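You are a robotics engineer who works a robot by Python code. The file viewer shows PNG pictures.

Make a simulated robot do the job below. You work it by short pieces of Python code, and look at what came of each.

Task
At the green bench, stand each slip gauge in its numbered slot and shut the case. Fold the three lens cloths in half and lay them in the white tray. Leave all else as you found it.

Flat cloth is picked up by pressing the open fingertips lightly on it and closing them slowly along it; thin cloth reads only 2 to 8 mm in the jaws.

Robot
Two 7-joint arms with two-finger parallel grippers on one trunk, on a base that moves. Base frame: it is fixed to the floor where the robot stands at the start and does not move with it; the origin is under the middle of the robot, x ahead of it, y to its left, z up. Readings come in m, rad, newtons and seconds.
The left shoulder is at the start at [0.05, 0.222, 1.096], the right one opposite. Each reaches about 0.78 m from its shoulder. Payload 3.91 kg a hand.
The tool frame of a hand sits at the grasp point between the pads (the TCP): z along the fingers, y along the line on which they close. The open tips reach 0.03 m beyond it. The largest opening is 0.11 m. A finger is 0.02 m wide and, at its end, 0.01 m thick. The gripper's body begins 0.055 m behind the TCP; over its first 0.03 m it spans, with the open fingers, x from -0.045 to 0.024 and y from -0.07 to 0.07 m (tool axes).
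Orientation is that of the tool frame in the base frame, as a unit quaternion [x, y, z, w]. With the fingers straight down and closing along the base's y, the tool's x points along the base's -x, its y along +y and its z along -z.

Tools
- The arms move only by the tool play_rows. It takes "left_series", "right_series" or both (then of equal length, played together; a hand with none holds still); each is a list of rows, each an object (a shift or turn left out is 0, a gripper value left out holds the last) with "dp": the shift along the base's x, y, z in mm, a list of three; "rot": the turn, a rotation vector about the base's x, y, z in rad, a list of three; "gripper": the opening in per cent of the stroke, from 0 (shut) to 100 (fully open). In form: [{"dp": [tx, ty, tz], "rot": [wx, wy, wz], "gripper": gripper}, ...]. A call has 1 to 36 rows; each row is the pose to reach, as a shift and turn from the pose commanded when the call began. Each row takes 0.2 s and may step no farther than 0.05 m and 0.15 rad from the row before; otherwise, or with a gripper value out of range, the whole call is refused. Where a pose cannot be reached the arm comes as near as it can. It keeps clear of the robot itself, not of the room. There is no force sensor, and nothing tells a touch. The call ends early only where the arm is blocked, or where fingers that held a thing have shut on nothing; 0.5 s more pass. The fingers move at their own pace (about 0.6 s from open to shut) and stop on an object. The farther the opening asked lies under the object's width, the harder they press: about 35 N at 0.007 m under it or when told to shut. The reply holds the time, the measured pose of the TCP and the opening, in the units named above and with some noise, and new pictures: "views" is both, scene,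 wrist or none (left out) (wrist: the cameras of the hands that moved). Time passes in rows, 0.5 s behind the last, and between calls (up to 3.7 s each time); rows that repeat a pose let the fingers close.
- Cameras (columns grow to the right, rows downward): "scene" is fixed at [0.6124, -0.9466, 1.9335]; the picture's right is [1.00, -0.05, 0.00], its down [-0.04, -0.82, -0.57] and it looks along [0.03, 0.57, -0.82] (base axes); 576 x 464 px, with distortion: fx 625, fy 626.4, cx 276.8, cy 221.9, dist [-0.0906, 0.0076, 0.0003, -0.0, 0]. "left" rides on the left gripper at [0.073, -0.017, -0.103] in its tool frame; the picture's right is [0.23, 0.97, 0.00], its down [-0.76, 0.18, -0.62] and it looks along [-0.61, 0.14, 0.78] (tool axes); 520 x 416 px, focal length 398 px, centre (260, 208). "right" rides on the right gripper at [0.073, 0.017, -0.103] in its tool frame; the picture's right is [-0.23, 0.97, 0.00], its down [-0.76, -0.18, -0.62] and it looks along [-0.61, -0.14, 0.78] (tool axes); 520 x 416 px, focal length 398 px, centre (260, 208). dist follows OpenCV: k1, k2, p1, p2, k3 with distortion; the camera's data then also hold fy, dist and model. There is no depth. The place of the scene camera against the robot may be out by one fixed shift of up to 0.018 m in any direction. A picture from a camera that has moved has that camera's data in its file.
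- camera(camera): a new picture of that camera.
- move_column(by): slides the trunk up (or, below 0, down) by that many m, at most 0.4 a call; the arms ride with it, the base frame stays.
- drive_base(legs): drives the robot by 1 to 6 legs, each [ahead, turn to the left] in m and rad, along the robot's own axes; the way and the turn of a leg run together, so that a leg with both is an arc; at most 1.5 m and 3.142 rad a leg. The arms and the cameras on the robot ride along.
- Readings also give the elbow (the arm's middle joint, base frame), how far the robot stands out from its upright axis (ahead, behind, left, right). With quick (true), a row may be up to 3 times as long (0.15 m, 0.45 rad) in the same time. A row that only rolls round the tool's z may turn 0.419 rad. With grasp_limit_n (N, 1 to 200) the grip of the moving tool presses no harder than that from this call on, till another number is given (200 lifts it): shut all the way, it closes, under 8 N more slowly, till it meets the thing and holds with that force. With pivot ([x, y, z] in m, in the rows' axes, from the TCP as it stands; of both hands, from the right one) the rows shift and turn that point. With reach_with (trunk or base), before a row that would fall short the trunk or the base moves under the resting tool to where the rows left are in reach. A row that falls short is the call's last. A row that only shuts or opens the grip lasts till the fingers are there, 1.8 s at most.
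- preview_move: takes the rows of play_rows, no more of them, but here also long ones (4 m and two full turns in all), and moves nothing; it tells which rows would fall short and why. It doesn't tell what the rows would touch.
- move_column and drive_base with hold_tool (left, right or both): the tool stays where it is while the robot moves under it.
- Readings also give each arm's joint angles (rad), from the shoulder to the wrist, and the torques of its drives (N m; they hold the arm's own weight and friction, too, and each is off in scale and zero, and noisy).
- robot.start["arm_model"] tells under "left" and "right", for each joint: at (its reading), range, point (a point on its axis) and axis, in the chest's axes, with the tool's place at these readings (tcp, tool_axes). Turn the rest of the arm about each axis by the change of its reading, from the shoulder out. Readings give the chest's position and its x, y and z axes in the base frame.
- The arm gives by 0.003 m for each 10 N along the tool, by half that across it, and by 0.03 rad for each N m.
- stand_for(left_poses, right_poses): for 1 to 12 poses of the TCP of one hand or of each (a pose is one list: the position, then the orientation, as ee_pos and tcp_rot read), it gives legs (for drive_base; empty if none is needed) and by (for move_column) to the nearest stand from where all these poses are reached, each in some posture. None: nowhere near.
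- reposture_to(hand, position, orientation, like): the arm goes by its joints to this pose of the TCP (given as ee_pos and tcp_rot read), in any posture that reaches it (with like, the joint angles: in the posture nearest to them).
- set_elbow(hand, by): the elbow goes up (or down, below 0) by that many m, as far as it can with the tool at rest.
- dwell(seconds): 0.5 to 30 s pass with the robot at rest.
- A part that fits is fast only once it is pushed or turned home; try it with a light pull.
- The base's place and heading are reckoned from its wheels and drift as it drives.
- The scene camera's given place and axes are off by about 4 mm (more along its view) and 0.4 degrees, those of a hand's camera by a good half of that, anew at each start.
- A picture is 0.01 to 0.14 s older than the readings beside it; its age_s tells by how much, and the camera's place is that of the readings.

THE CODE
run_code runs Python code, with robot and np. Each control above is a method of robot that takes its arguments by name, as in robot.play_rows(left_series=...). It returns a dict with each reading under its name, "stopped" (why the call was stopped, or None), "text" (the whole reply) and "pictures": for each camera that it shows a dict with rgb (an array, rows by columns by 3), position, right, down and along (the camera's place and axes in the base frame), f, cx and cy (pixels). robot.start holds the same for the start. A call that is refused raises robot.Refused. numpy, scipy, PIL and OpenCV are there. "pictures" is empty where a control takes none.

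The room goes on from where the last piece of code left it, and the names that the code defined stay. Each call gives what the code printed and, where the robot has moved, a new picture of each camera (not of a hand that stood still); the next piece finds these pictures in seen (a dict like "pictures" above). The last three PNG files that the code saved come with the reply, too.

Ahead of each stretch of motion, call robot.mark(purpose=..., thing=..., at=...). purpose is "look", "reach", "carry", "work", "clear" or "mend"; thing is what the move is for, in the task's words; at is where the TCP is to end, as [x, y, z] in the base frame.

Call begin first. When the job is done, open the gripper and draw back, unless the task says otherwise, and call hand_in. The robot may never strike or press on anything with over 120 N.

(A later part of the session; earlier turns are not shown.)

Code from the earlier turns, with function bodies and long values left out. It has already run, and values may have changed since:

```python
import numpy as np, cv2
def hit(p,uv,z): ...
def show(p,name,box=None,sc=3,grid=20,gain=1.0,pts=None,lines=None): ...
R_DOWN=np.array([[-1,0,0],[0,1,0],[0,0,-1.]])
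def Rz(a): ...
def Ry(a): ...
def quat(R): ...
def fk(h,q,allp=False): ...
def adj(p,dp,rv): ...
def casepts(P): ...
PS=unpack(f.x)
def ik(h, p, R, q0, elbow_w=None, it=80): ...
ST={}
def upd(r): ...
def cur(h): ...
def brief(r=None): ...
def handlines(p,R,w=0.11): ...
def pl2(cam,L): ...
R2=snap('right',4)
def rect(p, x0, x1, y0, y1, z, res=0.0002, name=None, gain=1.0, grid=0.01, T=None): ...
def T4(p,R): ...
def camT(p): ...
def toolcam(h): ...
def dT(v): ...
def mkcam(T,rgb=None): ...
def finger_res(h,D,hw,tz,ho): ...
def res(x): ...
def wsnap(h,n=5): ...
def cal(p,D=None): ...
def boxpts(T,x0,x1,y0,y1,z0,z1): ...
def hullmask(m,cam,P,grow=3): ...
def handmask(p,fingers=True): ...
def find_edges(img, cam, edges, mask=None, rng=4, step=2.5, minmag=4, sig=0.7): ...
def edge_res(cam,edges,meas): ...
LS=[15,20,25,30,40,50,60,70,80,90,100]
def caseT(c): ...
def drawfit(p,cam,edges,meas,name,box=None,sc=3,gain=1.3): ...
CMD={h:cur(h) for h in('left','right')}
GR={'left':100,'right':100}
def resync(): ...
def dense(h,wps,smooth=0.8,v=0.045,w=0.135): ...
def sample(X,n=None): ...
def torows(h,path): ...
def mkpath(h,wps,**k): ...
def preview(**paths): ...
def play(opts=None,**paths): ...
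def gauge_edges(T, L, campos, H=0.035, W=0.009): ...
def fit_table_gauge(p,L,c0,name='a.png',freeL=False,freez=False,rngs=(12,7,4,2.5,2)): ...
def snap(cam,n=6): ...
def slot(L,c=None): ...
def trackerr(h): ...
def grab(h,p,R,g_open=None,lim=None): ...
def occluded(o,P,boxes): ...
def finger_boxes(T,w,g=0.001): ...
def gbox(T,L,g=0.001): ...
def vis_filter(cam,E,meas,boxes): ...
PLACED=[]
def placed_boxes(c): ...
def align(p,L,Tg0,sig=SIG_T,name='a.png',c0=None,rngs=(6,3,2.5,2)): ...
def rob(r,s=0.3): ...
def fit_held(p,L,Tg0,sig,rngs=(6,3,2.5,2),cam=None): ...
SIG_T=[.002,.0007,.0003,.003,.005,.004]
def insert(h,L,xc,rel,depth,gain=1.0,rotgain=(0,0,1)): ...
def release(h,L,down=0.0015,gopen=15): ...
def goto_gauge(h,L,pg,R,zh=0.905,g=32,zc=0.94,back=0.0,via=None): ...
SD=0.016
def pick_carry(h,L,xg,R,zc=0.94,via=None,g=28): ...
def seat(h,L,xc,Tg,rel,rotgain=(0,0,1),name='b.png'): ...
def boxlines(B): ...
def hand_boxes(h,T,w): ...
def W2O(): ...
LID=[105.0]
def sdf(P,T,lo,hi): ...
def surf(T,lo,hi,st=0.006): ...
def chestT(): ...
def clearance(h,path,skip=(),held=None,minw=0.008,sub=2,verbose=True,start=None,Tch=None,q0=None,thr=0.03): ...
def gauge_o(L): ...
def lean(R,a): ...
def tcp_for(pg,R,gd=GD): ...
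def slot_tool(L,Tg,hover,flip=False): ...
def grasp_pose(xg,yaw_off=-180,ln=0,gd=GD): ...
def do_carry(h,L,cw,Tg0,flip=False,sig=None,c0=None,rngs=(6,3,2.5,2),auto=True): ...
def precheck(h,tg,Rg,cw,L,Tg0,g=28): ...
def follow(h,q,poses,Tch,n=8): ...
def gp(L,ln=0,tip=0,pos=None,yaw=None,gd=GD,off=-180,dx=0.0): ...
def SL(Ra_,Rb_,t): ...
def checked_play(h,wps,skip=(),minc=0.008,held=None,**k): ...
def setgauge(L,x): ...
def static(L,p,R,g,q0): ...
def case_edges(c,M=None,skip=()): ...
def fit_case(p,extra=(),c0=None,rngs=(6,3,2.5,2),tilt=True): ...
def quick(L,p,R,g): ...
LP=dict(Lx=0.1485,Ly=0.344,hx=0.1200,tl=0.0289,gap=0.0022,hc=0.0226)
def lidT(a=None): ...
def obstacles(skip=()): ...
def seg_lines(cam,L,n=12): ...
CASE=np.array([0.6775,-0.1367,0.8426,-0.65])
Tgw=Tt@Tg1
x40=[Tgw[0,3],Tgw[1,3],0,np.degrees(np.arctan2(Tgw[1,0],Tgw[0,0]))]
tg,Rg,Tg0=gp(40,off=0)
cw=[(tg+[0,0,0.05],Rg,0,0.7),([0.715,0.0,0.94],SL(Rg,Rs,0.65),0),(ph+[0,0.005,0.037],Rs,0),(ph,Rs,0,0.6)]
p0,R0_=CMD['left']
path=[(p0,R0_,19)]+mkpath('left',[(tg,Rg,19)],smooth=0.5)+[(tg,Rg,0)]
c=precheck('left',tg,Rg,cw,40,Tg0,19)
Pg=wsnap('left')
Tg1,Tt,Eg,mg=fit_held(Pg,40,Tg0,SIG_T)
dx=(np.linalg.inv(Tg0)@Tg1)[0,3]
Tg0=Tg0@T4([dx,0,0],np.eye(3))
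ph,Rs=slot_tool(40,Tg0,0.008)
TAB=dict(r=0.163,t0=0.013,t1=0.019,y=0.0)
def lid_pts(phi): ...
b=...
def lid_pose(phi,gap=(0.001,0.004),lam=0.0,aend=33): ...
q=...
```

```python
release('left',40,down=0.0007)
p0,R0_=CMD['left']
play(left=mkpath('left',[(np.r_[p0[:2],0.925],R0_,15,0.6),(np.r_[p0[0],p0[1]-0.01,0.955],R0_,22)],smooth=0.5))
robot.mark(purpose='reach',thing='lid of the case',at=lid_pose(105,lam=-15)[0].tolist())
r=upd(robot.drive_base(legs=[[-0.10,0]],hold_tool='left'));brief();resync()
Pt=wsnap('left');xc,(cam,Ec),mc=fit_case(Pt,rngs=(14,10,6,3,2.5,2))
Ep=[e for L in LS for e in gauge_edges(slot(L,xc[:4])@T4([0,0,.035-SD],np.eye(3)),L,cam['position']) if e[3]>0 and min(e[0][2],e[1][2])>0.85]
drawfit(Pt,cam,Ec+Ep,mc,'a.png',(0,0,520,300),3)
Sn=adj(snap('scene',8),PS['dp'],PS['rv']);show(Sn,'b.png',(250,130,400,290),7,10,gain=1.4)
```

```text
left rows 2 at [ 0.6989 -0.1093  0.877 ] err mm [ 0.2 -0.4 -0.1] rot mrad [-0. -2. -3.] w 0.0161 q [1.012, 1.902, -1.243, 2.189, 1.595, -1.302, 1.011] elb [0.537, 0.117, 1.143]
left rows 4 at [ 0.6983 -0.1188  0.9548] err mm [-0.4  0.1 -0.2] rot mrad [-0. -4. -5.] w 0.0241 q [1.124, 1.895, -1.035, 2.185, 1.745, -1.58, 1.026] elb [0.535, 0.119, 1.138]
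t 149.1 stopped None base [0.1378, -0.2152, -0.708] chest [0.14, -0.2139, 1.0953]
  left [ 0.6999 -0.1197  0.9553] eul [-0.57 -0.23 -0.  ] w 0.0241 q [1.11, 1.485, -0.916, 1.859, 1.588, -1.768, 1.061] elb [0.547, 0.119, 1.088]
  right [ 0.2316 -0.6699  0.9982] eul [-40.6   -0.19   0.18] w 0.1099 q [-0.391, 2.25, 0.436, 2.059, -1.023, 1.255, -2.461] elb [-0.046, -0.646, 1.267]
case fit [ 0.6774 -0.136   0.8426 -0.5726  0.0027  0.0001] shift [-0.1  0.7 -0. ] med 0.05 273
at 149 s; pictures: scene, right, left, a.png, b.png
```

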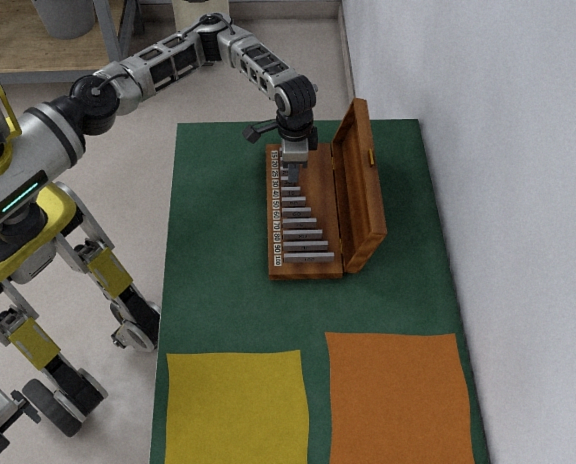

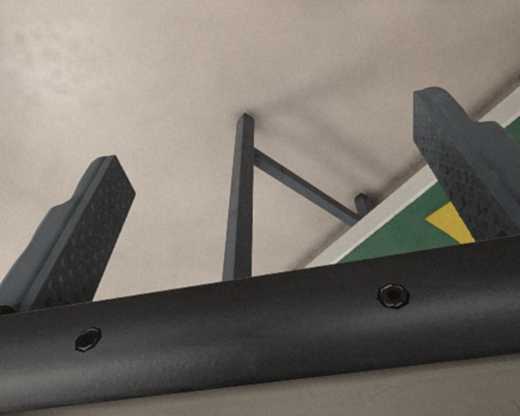

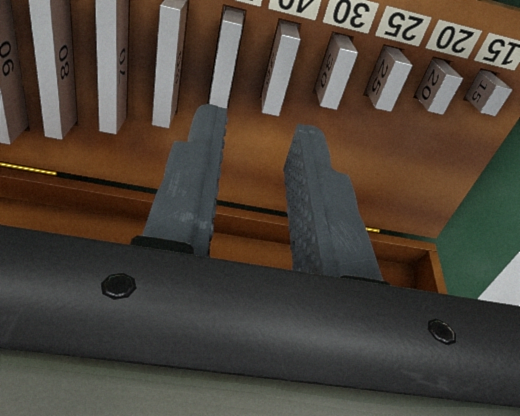

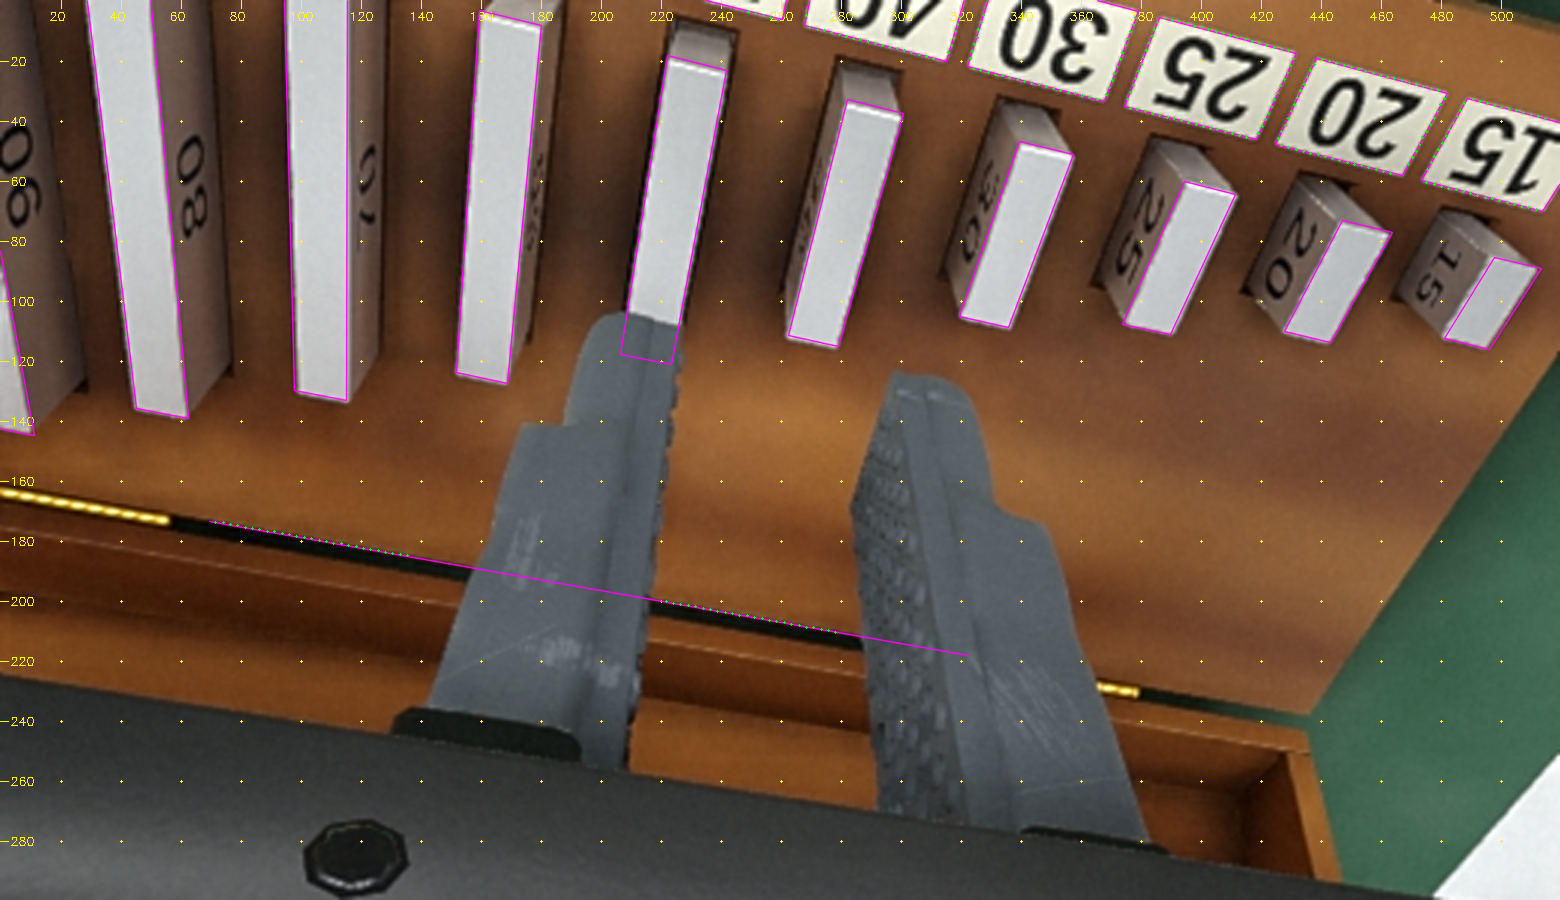

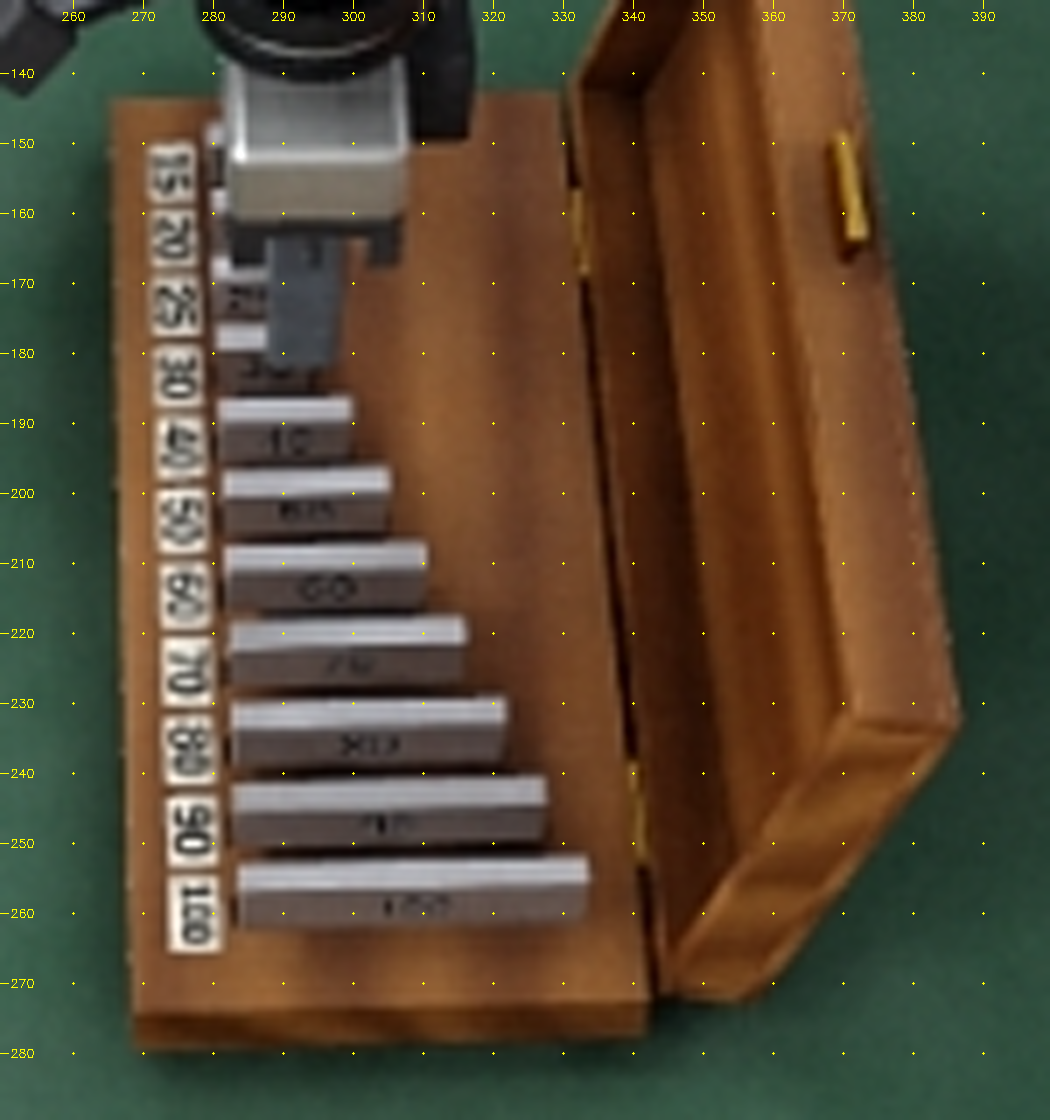

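```python
CASE=xc[:4].copy();CASE[3]=-0.62
LAM=-17
p,R,g=lid_pose(105,lam=LAM,gap=(0.006,0.006));hv=p+[0,0,0.042]
p0,R0_=CMD['left'];Rh=Ry(-5)@R
wps=[([0.725,-0.12,1.03],Ry(-8)@SL(R0_,Rh,0.5),g),([0.79,-0.127,1.058],SL(R0_,Rh,0.9),g),(hv,Rh,g,0.7)]
checked_play('left',wps,minc=0.008)
Pl=wsnap('left');O={x[0]:x for x in obstacles()}
tabbox=('tab',lidT(),[-TAB['r'],-.017,TAB['t0']],[-.1507,.017,TAB['t1']])
show(Pl,'a.png',(130,0,400,270),5,gain=1.3,lines=seg_lines(cal(Pl),boxlines([O['lid'],tabbox]),30))
```

```text
clear: {'lid': (25, 'finger', 14), 'latch': (22, 'finger', 14)} ik err 0.0000 margin 0.19 q [ 1.4   1.18 -0.8   1.15  1.4  -1.81 -0.98] elbow [0.595 0.045 1.088]
left rows 15 at [ 0.8459 -0.1292  1.0468] err mm [-0.5 -0.1 -0.2] rot mrad [ 5.  2. -1.] w 0.0437 q [1.379, 1.171, -0.754, 1.15, 1.377, -1.822, -0.983] elb [0.595, 0.042, 1.085]
  (picture changed while standing: [27527, 0, 0, 0] )
at 152 s; pictures: scene, left, a.png
```

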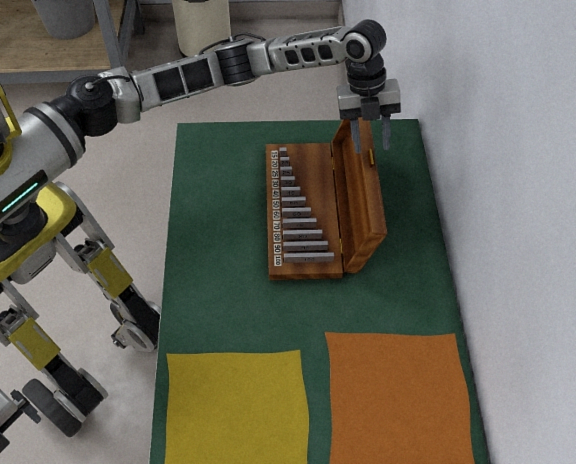

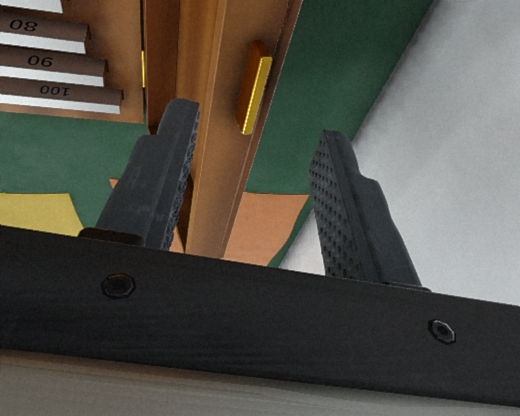

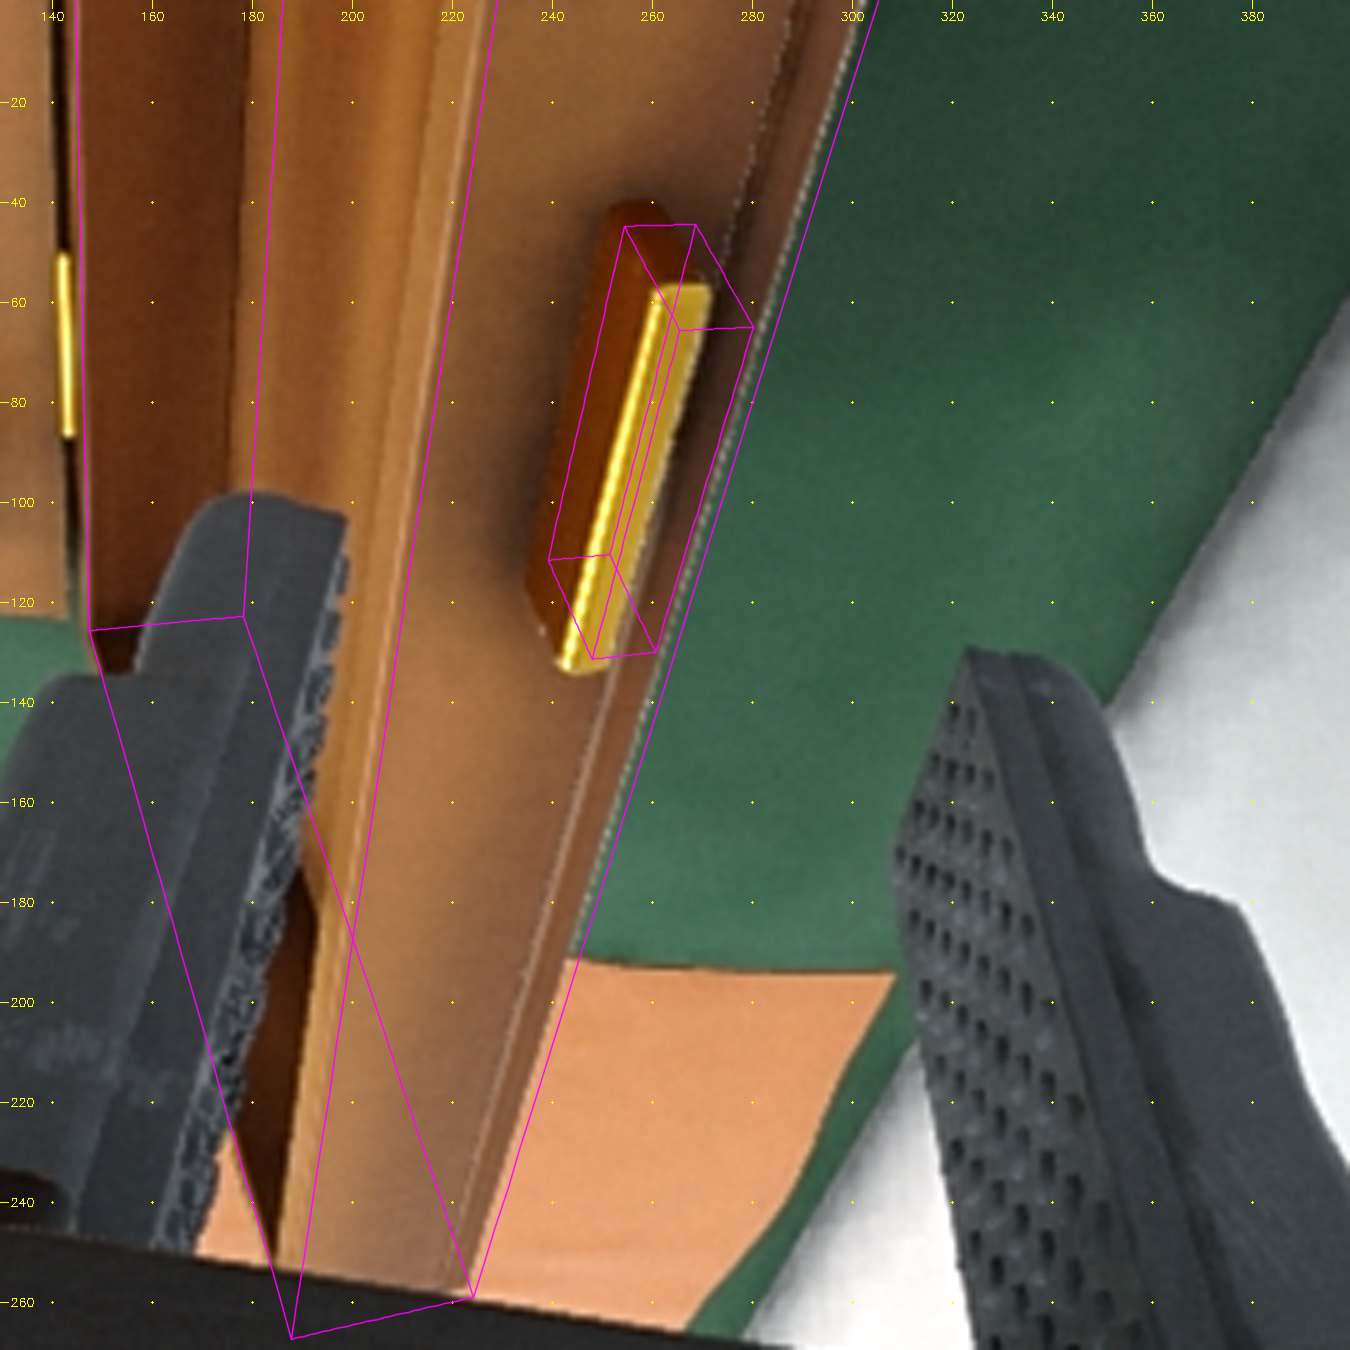

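```python
TAB.update(r=0.161,t0=0.012,t1=0.017);LP['hx']=0.1194
phis=[105,101,95,88,81,74,67,60,53,46,39,32,26,20,15,10.5,7,4,1.5,0]
first=lid_pose(105,lam=LAM,gap=(0.006,0.005))
arc=[lid_pose(f,lam=LAM,gap=(np.interp(f,[0,4,80,105],[0.003,0.001,0.001,0.005]),np.interp(f,[0,10,80,105],[0.003,0.005,0.004,0.003]))) for f in phis[1:]]
path=mkpath('left',[(first[0],first[1],first[2],0.6)],smooth=0.5)+arc
q=np.array(ST['left_joint angles']);prev=first
for f,(p,R,g) in zip(phis[1:],arc):
    LID[0]=f;b,q=clearance('left',[(p,R,g)],sub=1,verbose=False,start=(p,R,g),q0=q,skip=('latch',))
    print(f,p,round(g),q.round(2),{k:(round(float(v[0])*1000),v[1]) for k,v in b.items() if v[0]<0.012})
LID[0]=105.
t=preview(left=path);print(len(path),t)
```

```text
101 [ 0.8353 -0.129   1.0076] 36 [ 1.25  1.21 -0.75  1.2   1.46 -1.77 -0.95] {'lid': (3, 'finger')}
95 [ 0.8207 -0.1288  1.0102] 35 [ 1.2   1.28 -0.74  1.32  1.5  -1.73 -0.89] {'lid': (3, 'finger')}
88 [ 0.8033 -0.1286  1.0113] 33 [ 1.15  1.35 -0.72  1.45  1.54 -1.68 -0.83] {'lid': (2, 'finger')}
81 [ 0.7858 -0.1285  1.0102] 31 [ 1.09  1.43 -0.72  1.58  1.58 -1.61 -0.78] {'lid': (1, 'finger')}
74 [ 0.768  -0.1283  1.0068] 32 [ 1.05  1.52 -0.73  1.7   1.62 -1.53 -0.73] {'lid': (1, 'finger')}
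67 [ 0.7505 -0.1281  1.0014] 33 [ 1.    1.61 -0.75  1.82  1.63 -1.42 -0.68] {'lid': (1, 'finger')}
60 [ 0.734  -0.1279  0.994 ] 35 [ 0.98  1.69 -0.79  1.94  1.63 -1.31 -0.63] {'lid': (1, 'finger')}
53 [ 0.7187 -0.1277  0.9847] 37 [ 0.96  1.77 -0.83  2.04  1.6  -1.21 -0.58] {'lid': (1, 'finger')}
46 [ 0.7047 -0.1276  0.9737] 39 [ 0.95  1.83 -0.88  2.14  1.54 -1.11 -0.52] {'lid': (1, 'finger')}
39 [ 0.6925 -0.1274  0.9612] 41 [ 0.94  1.88 -0.94  2.22  1.46 -1.02 -0.46] {'lid': (1, 'finger')}
32 [ 0.6824 -0.1273  0.9474] 44 [ 0.92  1.91 -0.99  2.29  1.36 -0.94 -0.38] {'lid': (1, 'finger')}
26 [ 0.673  -0.1272  0.9368] 45 [ 0.91  1.94 -1.04  2.35  1.25 -0.89 -0.3 ] {'lid': (1, 'finger')}
20 [ 0.6638 -0.1271  0.9263] 45 [ 0.9   1.95 -1.1   2.4   1.12 -0.85 -0.21] {'lid': (1, 'finger')}
15 [ 0.6579 -0.1271  0.9171] 46 [ 0.89  1.96 -1.14  2.43  1.05 -0.83 -0.15] {'lid': (1, 'finger')}
10.5 [ 0.653  -0.127   0.9083] 45 [ 0.89  1.95 -1.18  2.45  0.97 -0.81 -0.1 ] {'lid': (1, 'finger')}
7 [ 0.6503 -0.127   0.9007] 46 [ 0.88  1.95 -1.21  2.45  0.91 -0.8  -0.06] {'lid': (1, 'finger')}
4 [ 0.6501 -0.127   0.8933] 49 [ 0.88  1.93 -1.24  2.45  0.85 -0.8  -0.03] {'case': (9, 'finger'), 'lid': (2, 'finger')}
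1.5 [ 0.6501 -0.127   0.887 ] 53 [ 0.87  1.92 -1.26  2.45  0.81 -0.79 -0.  ] {'case': (5, 'finger'), 'lid': (2, 'finger')}
0 [ 0.65  -0.127  0.883] 55 [ 0.87  1.92 -1.28  2.45  0.78 -0.79  0.01] {'case': (5, 'finger'), 'lid': (2, 'finger')}
22 every row is in reach
at 152 s; pictures: scene
```

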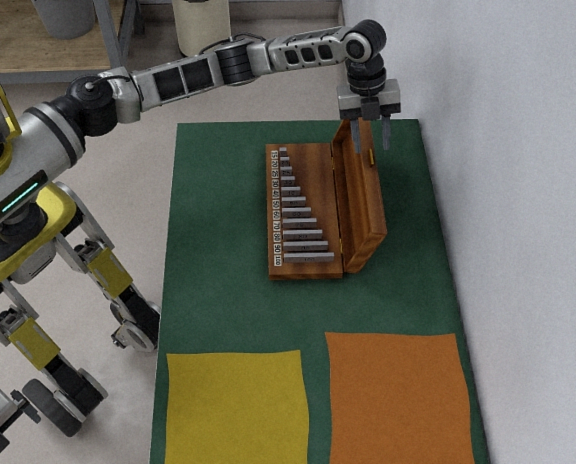

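```python
path=[(p,R,max(g,36)) for p,R,g in path]
robot.mark(purpose='work',thing='lid of the case',at=path[-1][0].tolist())
play(left=path)
print(ST['left_joint torques'])
Pl=wsnap('left');LID[0]=0.;O={x[0]:x for x in obstacles()}
tabbox=('tab',lidT(),[-TAB['r'],-.02,TAB['t0']],[-.1507,.02,TAB['t1']])
show(Pl,'a.png',(60,0,460,280),4,gain=1.3,lines=seg_lines(cal(Pl),boxlines([O['lid'],tabbox]),30))
Sn=adj(snap('scene',8),PS['dp'],PS['rv']);Ai=np.linalg.inv(W2O())
show(Sn,'b.png',(230,120,370,295),7,10,gain=1.4,lines=pl2(Sn,boxlines([(x[0],Ai@x[1],x[2],x[3]) for x in(O['lid'],)])))
```

```text
left rows 22 at [ 0.6497 -0.1268  0.8842] err mm [-0.3  0.2  1.2] rot mrad [-4. -4.  2.] w 0.0612 q [0.902, 1.916, -1.306, 2.45, 0.777, -0.791, 0.009] elb [0.462, 0.18, 1.151]
[1.91, 5.59, 3.92, 0.9, -0.26, -0.01, 0.03]
at 157 s; pictures: scene, left, a.png, b.png
```

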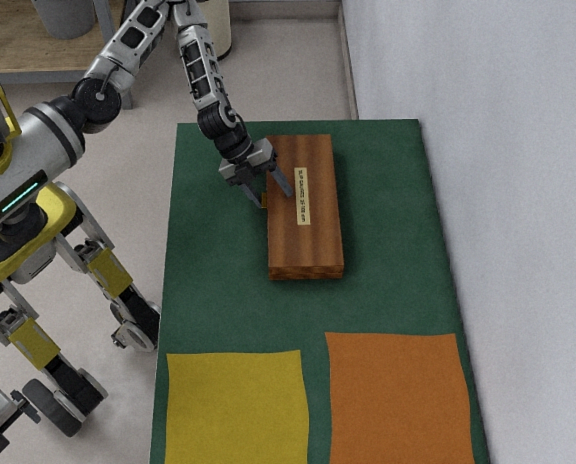

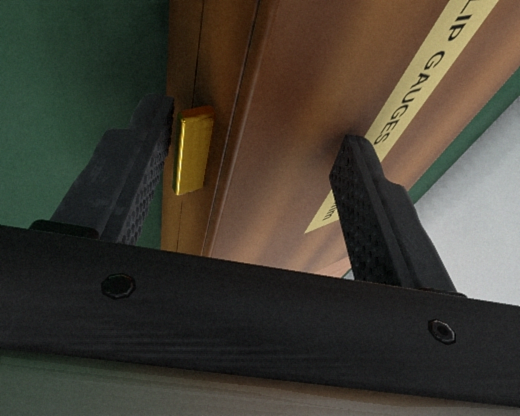

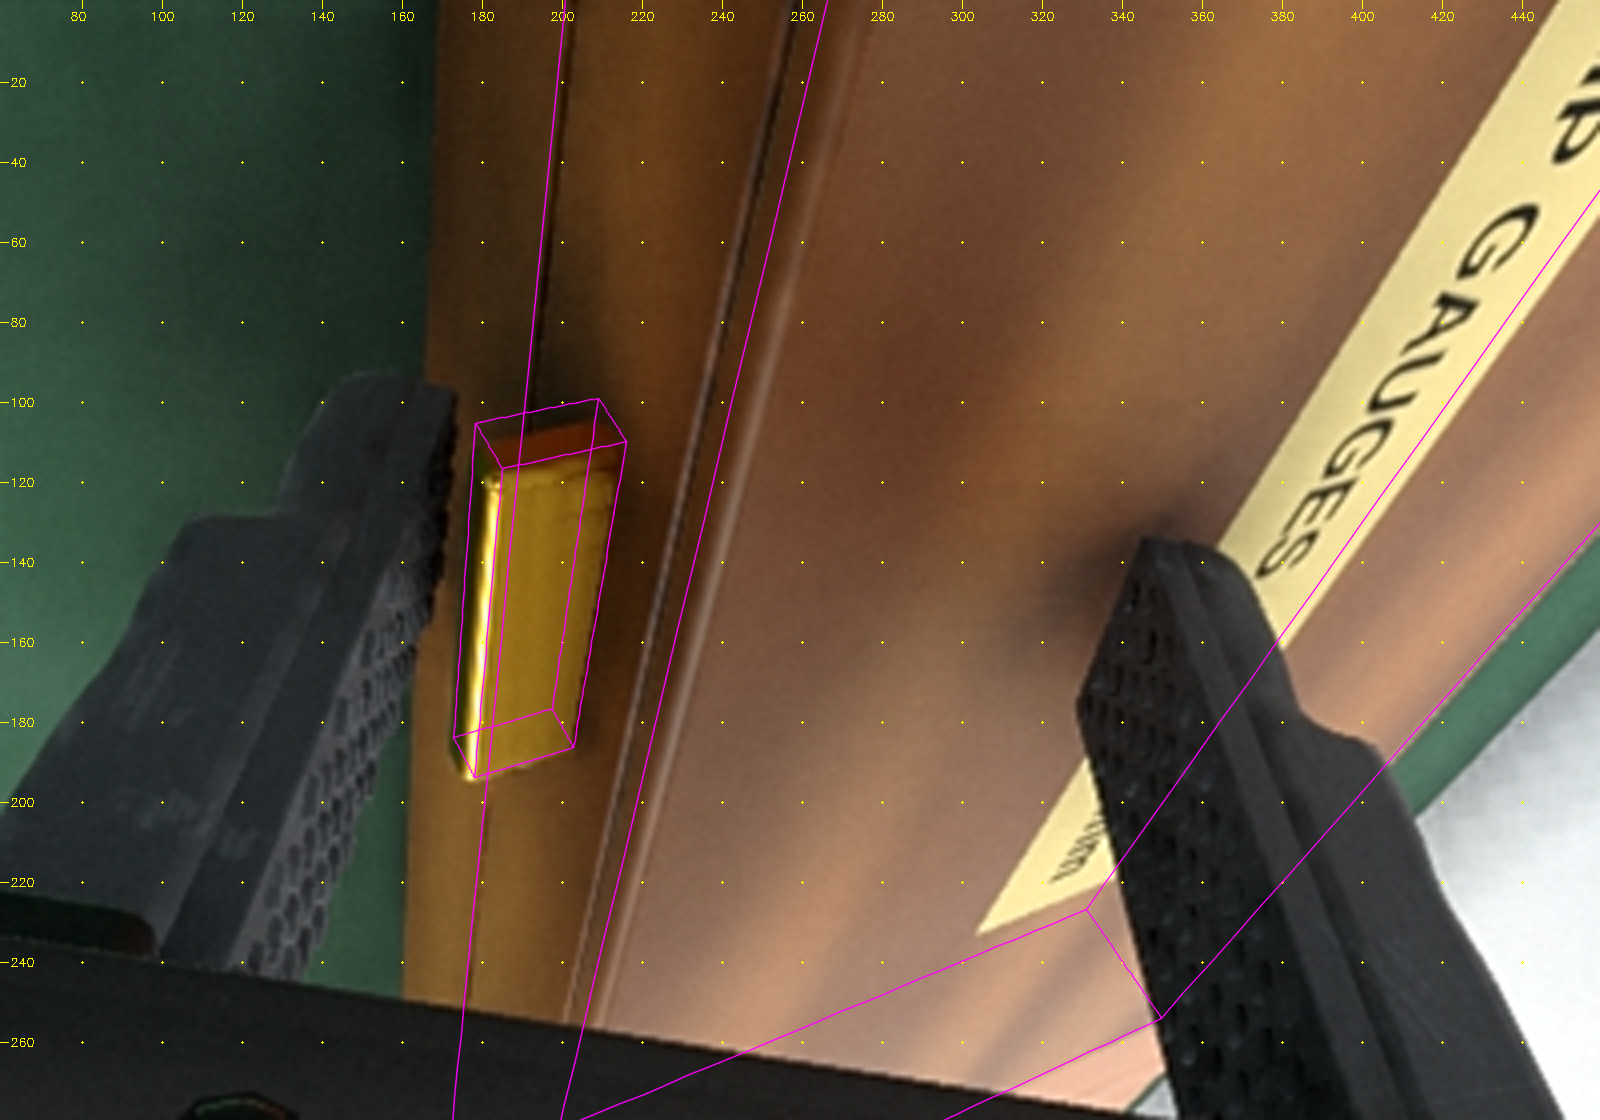

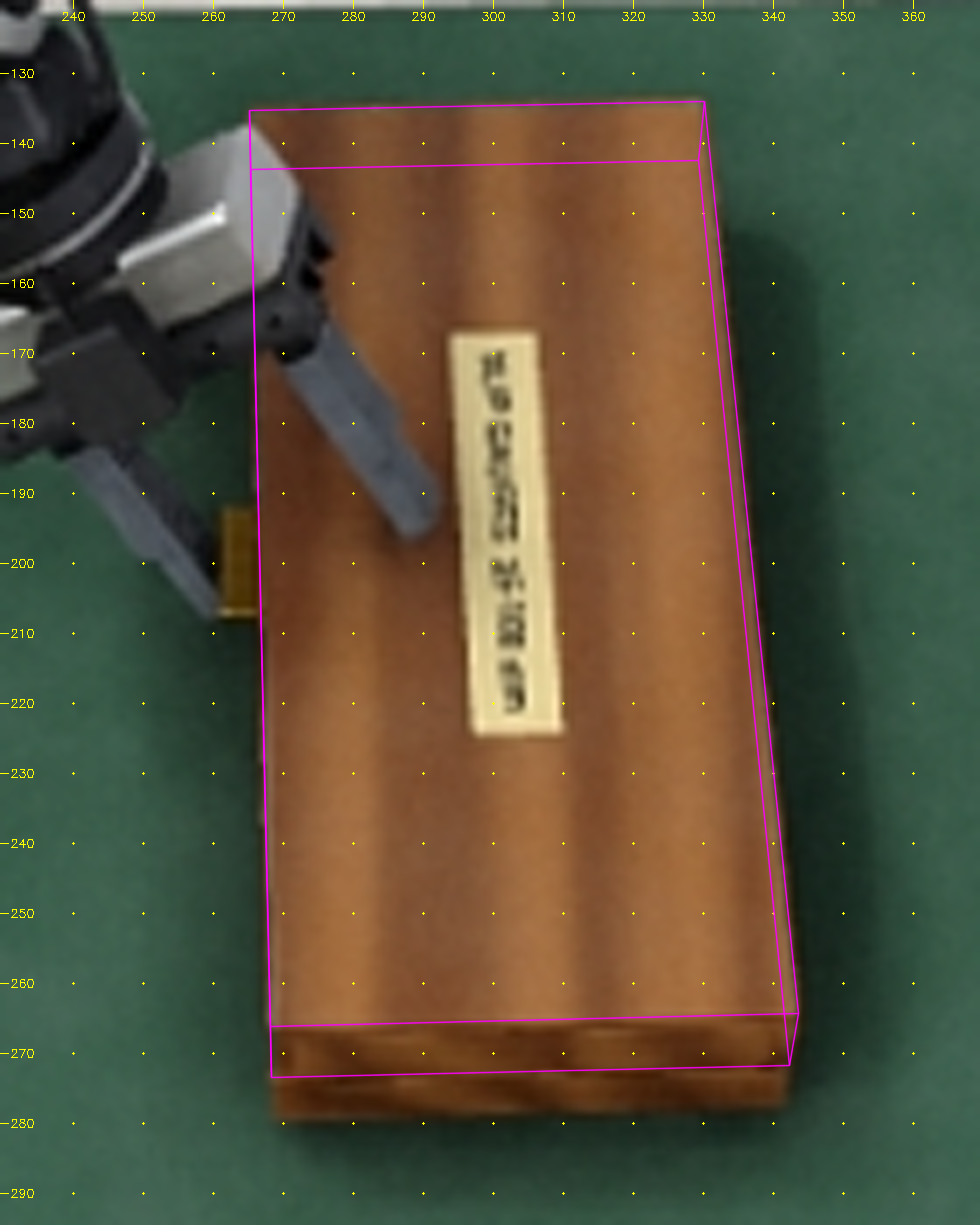

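```python
def rob2o(p,R):
    x,y,hd=ST['robot x, y, heading'];Tch=chestT();return Tch[:3,:3]@np.array([p[0],p[1],0])+[Tch[0,3],Tch[1,3],p[2]],Tch[:3,:3]@R
p0,R0_=CMD['left'];pt,Rt=rob2o([0.42,0.24,1.03],Ry(-8)@Rz(-80)@R_DOWN)
wps=[(p0-R0_[:,2]*0.012+[0,0,0.02],R0_,60,0.6),(p0+[-0.01,-0.03,0.085],SL(R0_,Rt,0.35),55),(pt,Rt,45)]
robot.mark(purpose='clear',thing='lid of the case',at=pt.tolist())
path=mkpath('left',wps);b,q=clearance('left',path,skip=('latch',));t=preview(left=path);print(t);assert t.startswith('every row') and b['lid'][0]>0.002
play(left=path)
pr_,Rr=rob2o([0.44,-0.27,1.08],Ry(-22)@Rz(10)@R_DOWN)
Ti=np.linalg.inv(chestT());M=Ti@T4(pr_,Rr);qr,e=ik('right',M[:3,3],M[:3,:3],[1.5,0.9,1.45,1.9,-1.5,-1.6,-0.9]);print(qr,e,(chestT()@np.r_[fk('right',qr,True)[2][3],1])[:3],pr_)
Sn=adj(snap('scene',8),PS['dp'],PS['rv']);show(Sn,'b.png',(230,120,370,295),7,10,gain=1.4)
```

```text
clear: {'case': (6, 'finger', 0), 'lid': (6, 'finger', 0), 'bench': (18, 'finger', 0), 'p50': (17, 'finger', 0), 'p60': (25, 'finger', 0), 'p40': (21, 'finger', 0)} ik err 0.0000 margin 0.00 q [ 1.42  0.9  -0.94  1.93  1.53 -2.   -0.43] elbow [ 0.617 -0.037  1.077]
every row is in reach
left rows 8 at [ 0.6145 -0.3049  1.0308] err mm [0.  0.4 0.6] rot mrad [ 3. -2. -2.] w 0.0508 q [1.517, 0.93, -1.065, 1.932, 1.583, -1.941, -0.422] elb [0.617, -0.03, 1.093]
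[ 1.5998 -0.3964  1.0331  1.6406 -1.26   -2.0021 -1.269 ] 0.09202190069437173 [ 0.3105 -0.5226  1.1121] [ 0.2978 -0.7052  1.08  ]
at 159 s; pictures: scene, left, b.png
```

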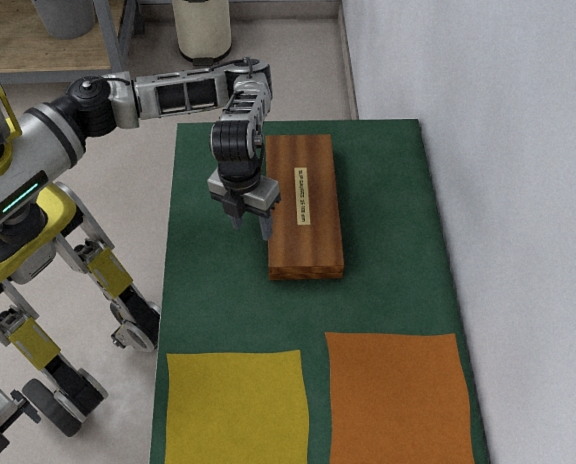

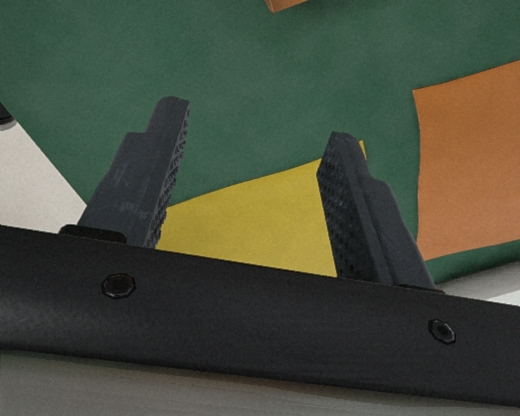

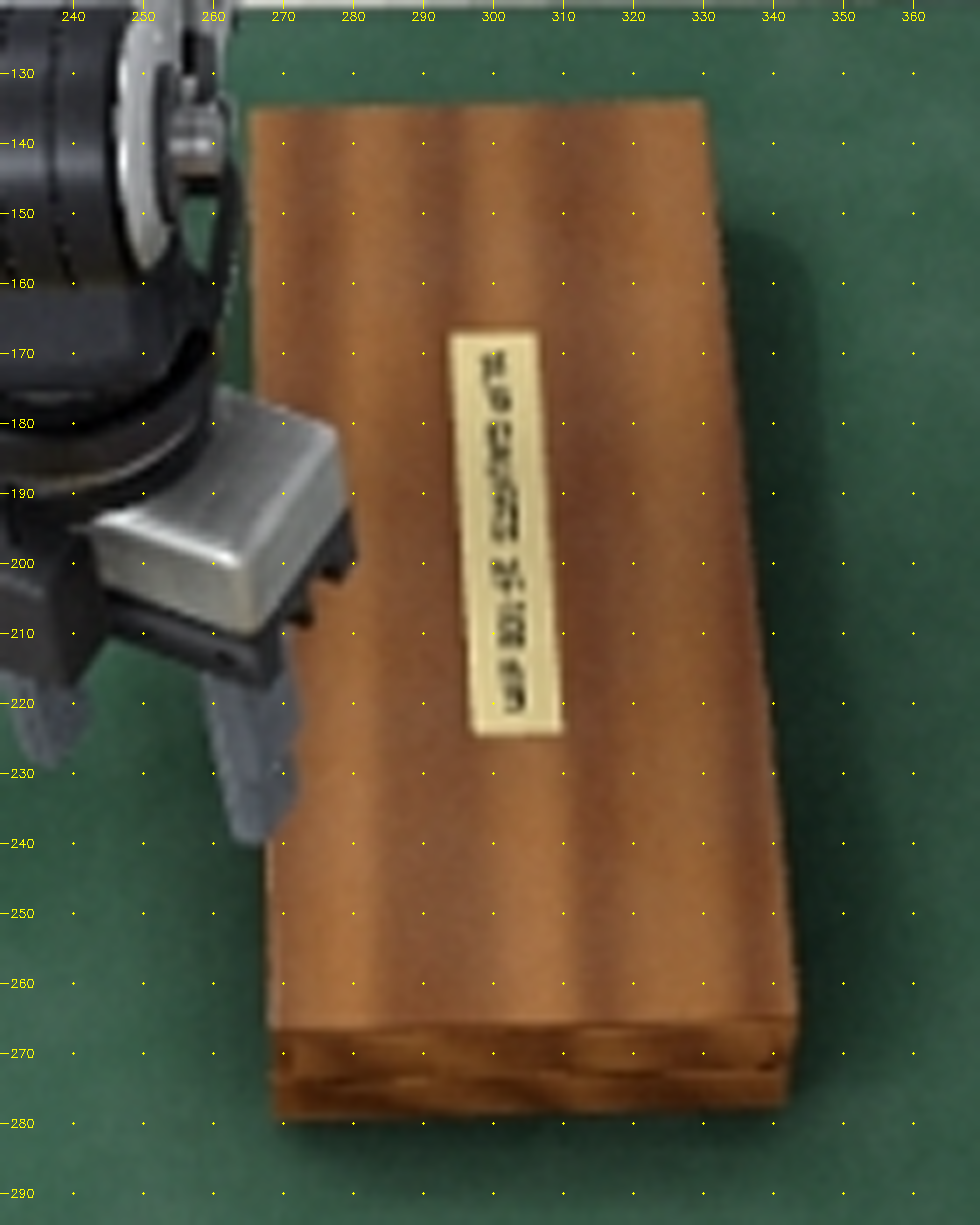

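```python
pr_,Rr=rob2o([0.46,-0.27,1.07],Ry(-22)@Rz(10)@R_DOWN)
M=Ti@T4(pr_,Rr);qr,e=ik('right',M[:3,3],M[:3,:3],[1.5,0.9,-1.45,1.9,1.5,-1.6,0.9]);print(qr,e,(chestT()@np.r_[fk('right',qr,True)[2][3],1])[:3],pr_)
print('true base',np.linalg.inv(W2O())@chestT())
def cloth_mask(im,col):
    hsv=cv2.cvtColor(np.clip(im,0,255).astype(np.uint8),cv2.COLOR_RGB2HSV).astype(int);H,S_,V=hsv[...,0],hsv[...,1],hsv[...,2]
    return {'orange':(H>=6)&(H<=17)&(S_>110)&(V>70),'yellow':(H>=20)&(H<=33)&(S_>120)&(V>70),'pink':((H>=155)|(H<=3))&(S_>45)&(V>70)}[col]
im,xs,ys=rect(Sn,0.40,1.04,-0.72,-0.40,0.821,0.0005,None)
for p,nm in((R2,'R2'),):
    print(hit(cal(p),[(105,264),(133,262.5),(150,290),(182,232),(450,197),(133,208),(417,155),(44,219),(0,238),(0,150)],0.821))
Rn=wsnap('right');
im,xs,ys=rect(Sn,0.40,1.04,-0.72,-0.40,0.821,0.0006,'a.png',1.3,grid=0.05)
im,xs,ys=rect(cal(R2),0.45,0.95,-0.95,-0.40,0.821,0.0006,'b.png',1.3,grid=0.05)
```

```text
[ 1.769   1.0385 -1.291   1.8951  1.519  -1.7135  0.6652] 7.2408875035268465e-06 [-0.0038 -0.7083  1.1322] [ 0.3129 -0.7182  1.07  ]
true base [[ 0.7503  0.661   0.      0.1367]
 [-0.661   0.7503  0.     -0.214 ]
 [ 0.      0.      1.      1.0937]
 [ 0.      0.      0.      1.    ]]
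[[ 0.7553 -0.7743  0.821 ]
 [ 0.7599 -0.7457  0.821 ]
 [ 0.8037 -0.7463  0.821 ]
 [ 0.7323 -0.6827  0.821 ]
 [ 0.7484 -0.439   0.821 ]
 [ 0.6945 -0.7152  0.821 ]
 [ 0.6976 -0.4672  0.821 ]
 [ 0.6873 -0.8006  0.821 ]
 [ 0.6987 -0.8553  0.821 ]
 [ 0.6139 -0.7938  0.821 ]]
  (picture changed while standing: [1421, 1395, 0, 0] )
at 159 s; pictures: a.png, b.png
```

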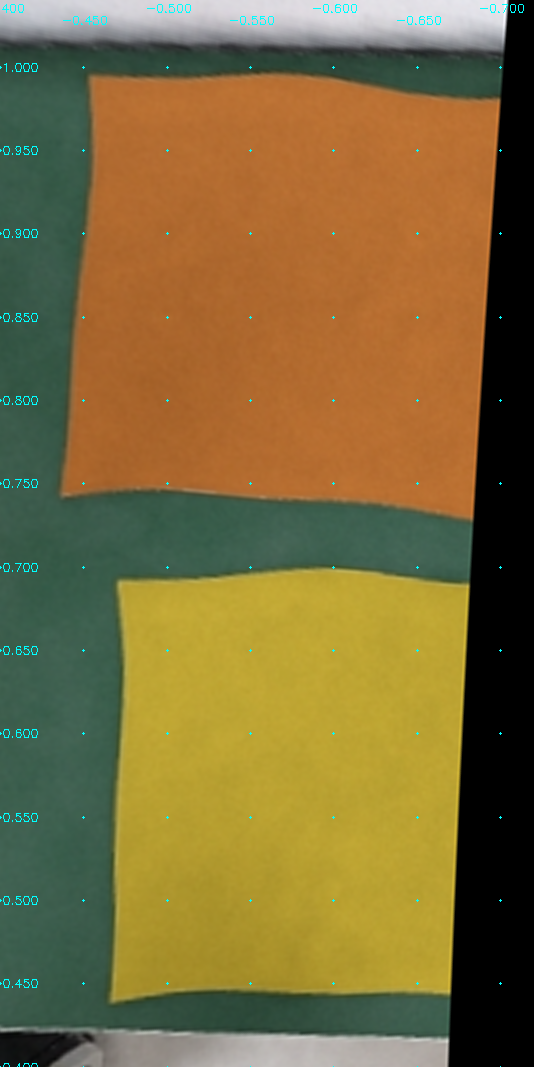

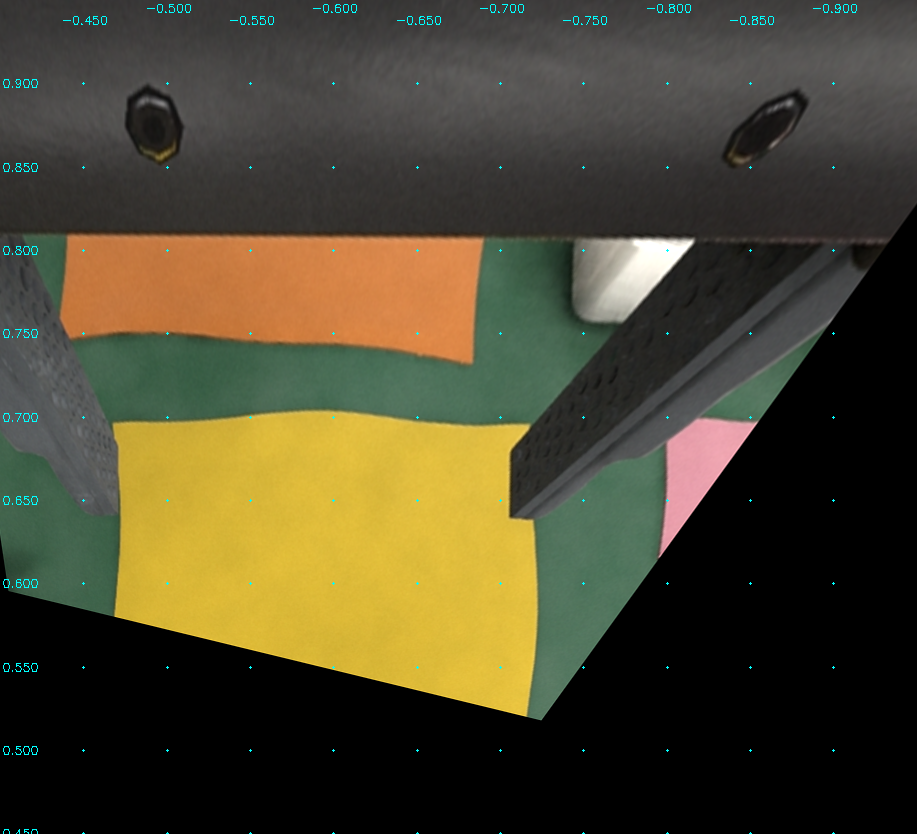

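```python
robot.mark(purpose='reach',thing='orange lens cloth',at=[0.86,-0.665,0.85])
r=upd(robot.reposture_to(hand='right',position=pr_.tolist(),orientation=quat(Rr),like=qr.tolist()));print(r['stopped'])
r=upd(robot.drive_base(legs=[[0,-0.742],[0.499,0],[0,1.445]]));brief();resync()
Rn=wsnap('right');Ln=wsnap('left');Sn=adj(snap('scene',6),PS['dp'],PS['rv'])
show(Rn,'a.png',(0,0,520,320),3,gain=1.0)
show(Sn,'b.png',(100,150,500,464),3,20,gain=1.3,lines=pl2(Sn,boxlines(hand_boxes('left',np.linalg.inv(W2O())@Ln['Ttool'],ST['left_width']))))
```

```text
None
t 173.1 stopped None base [0.2074, -0.7114, -0.024] chest [0.2047, -0.7107, 1.0959]
  left [ 0.6301 -0.4828  1.0303] eul [-81.63  -8.13  -0.06] w 0.0508 q [1.504, 0.932, -1.058, 1.941, 1.576, -1.939, -0.419] elb [0.459, -0.267, 1.093]
  right [ 0.6574 -0.9926  1.0699] eul [  8.17 -21.9   -0.64] w 0.1099 q [1.717, 1.031, -1.232, 1.897, 1.497, -1.737, 0.667] elb [0.408, -1.184, 1.127]
  (picture changed while standing: [0, 33456, 0, 0] )
at 173 s; pictures: scene, right, left, a.png, b.png
```

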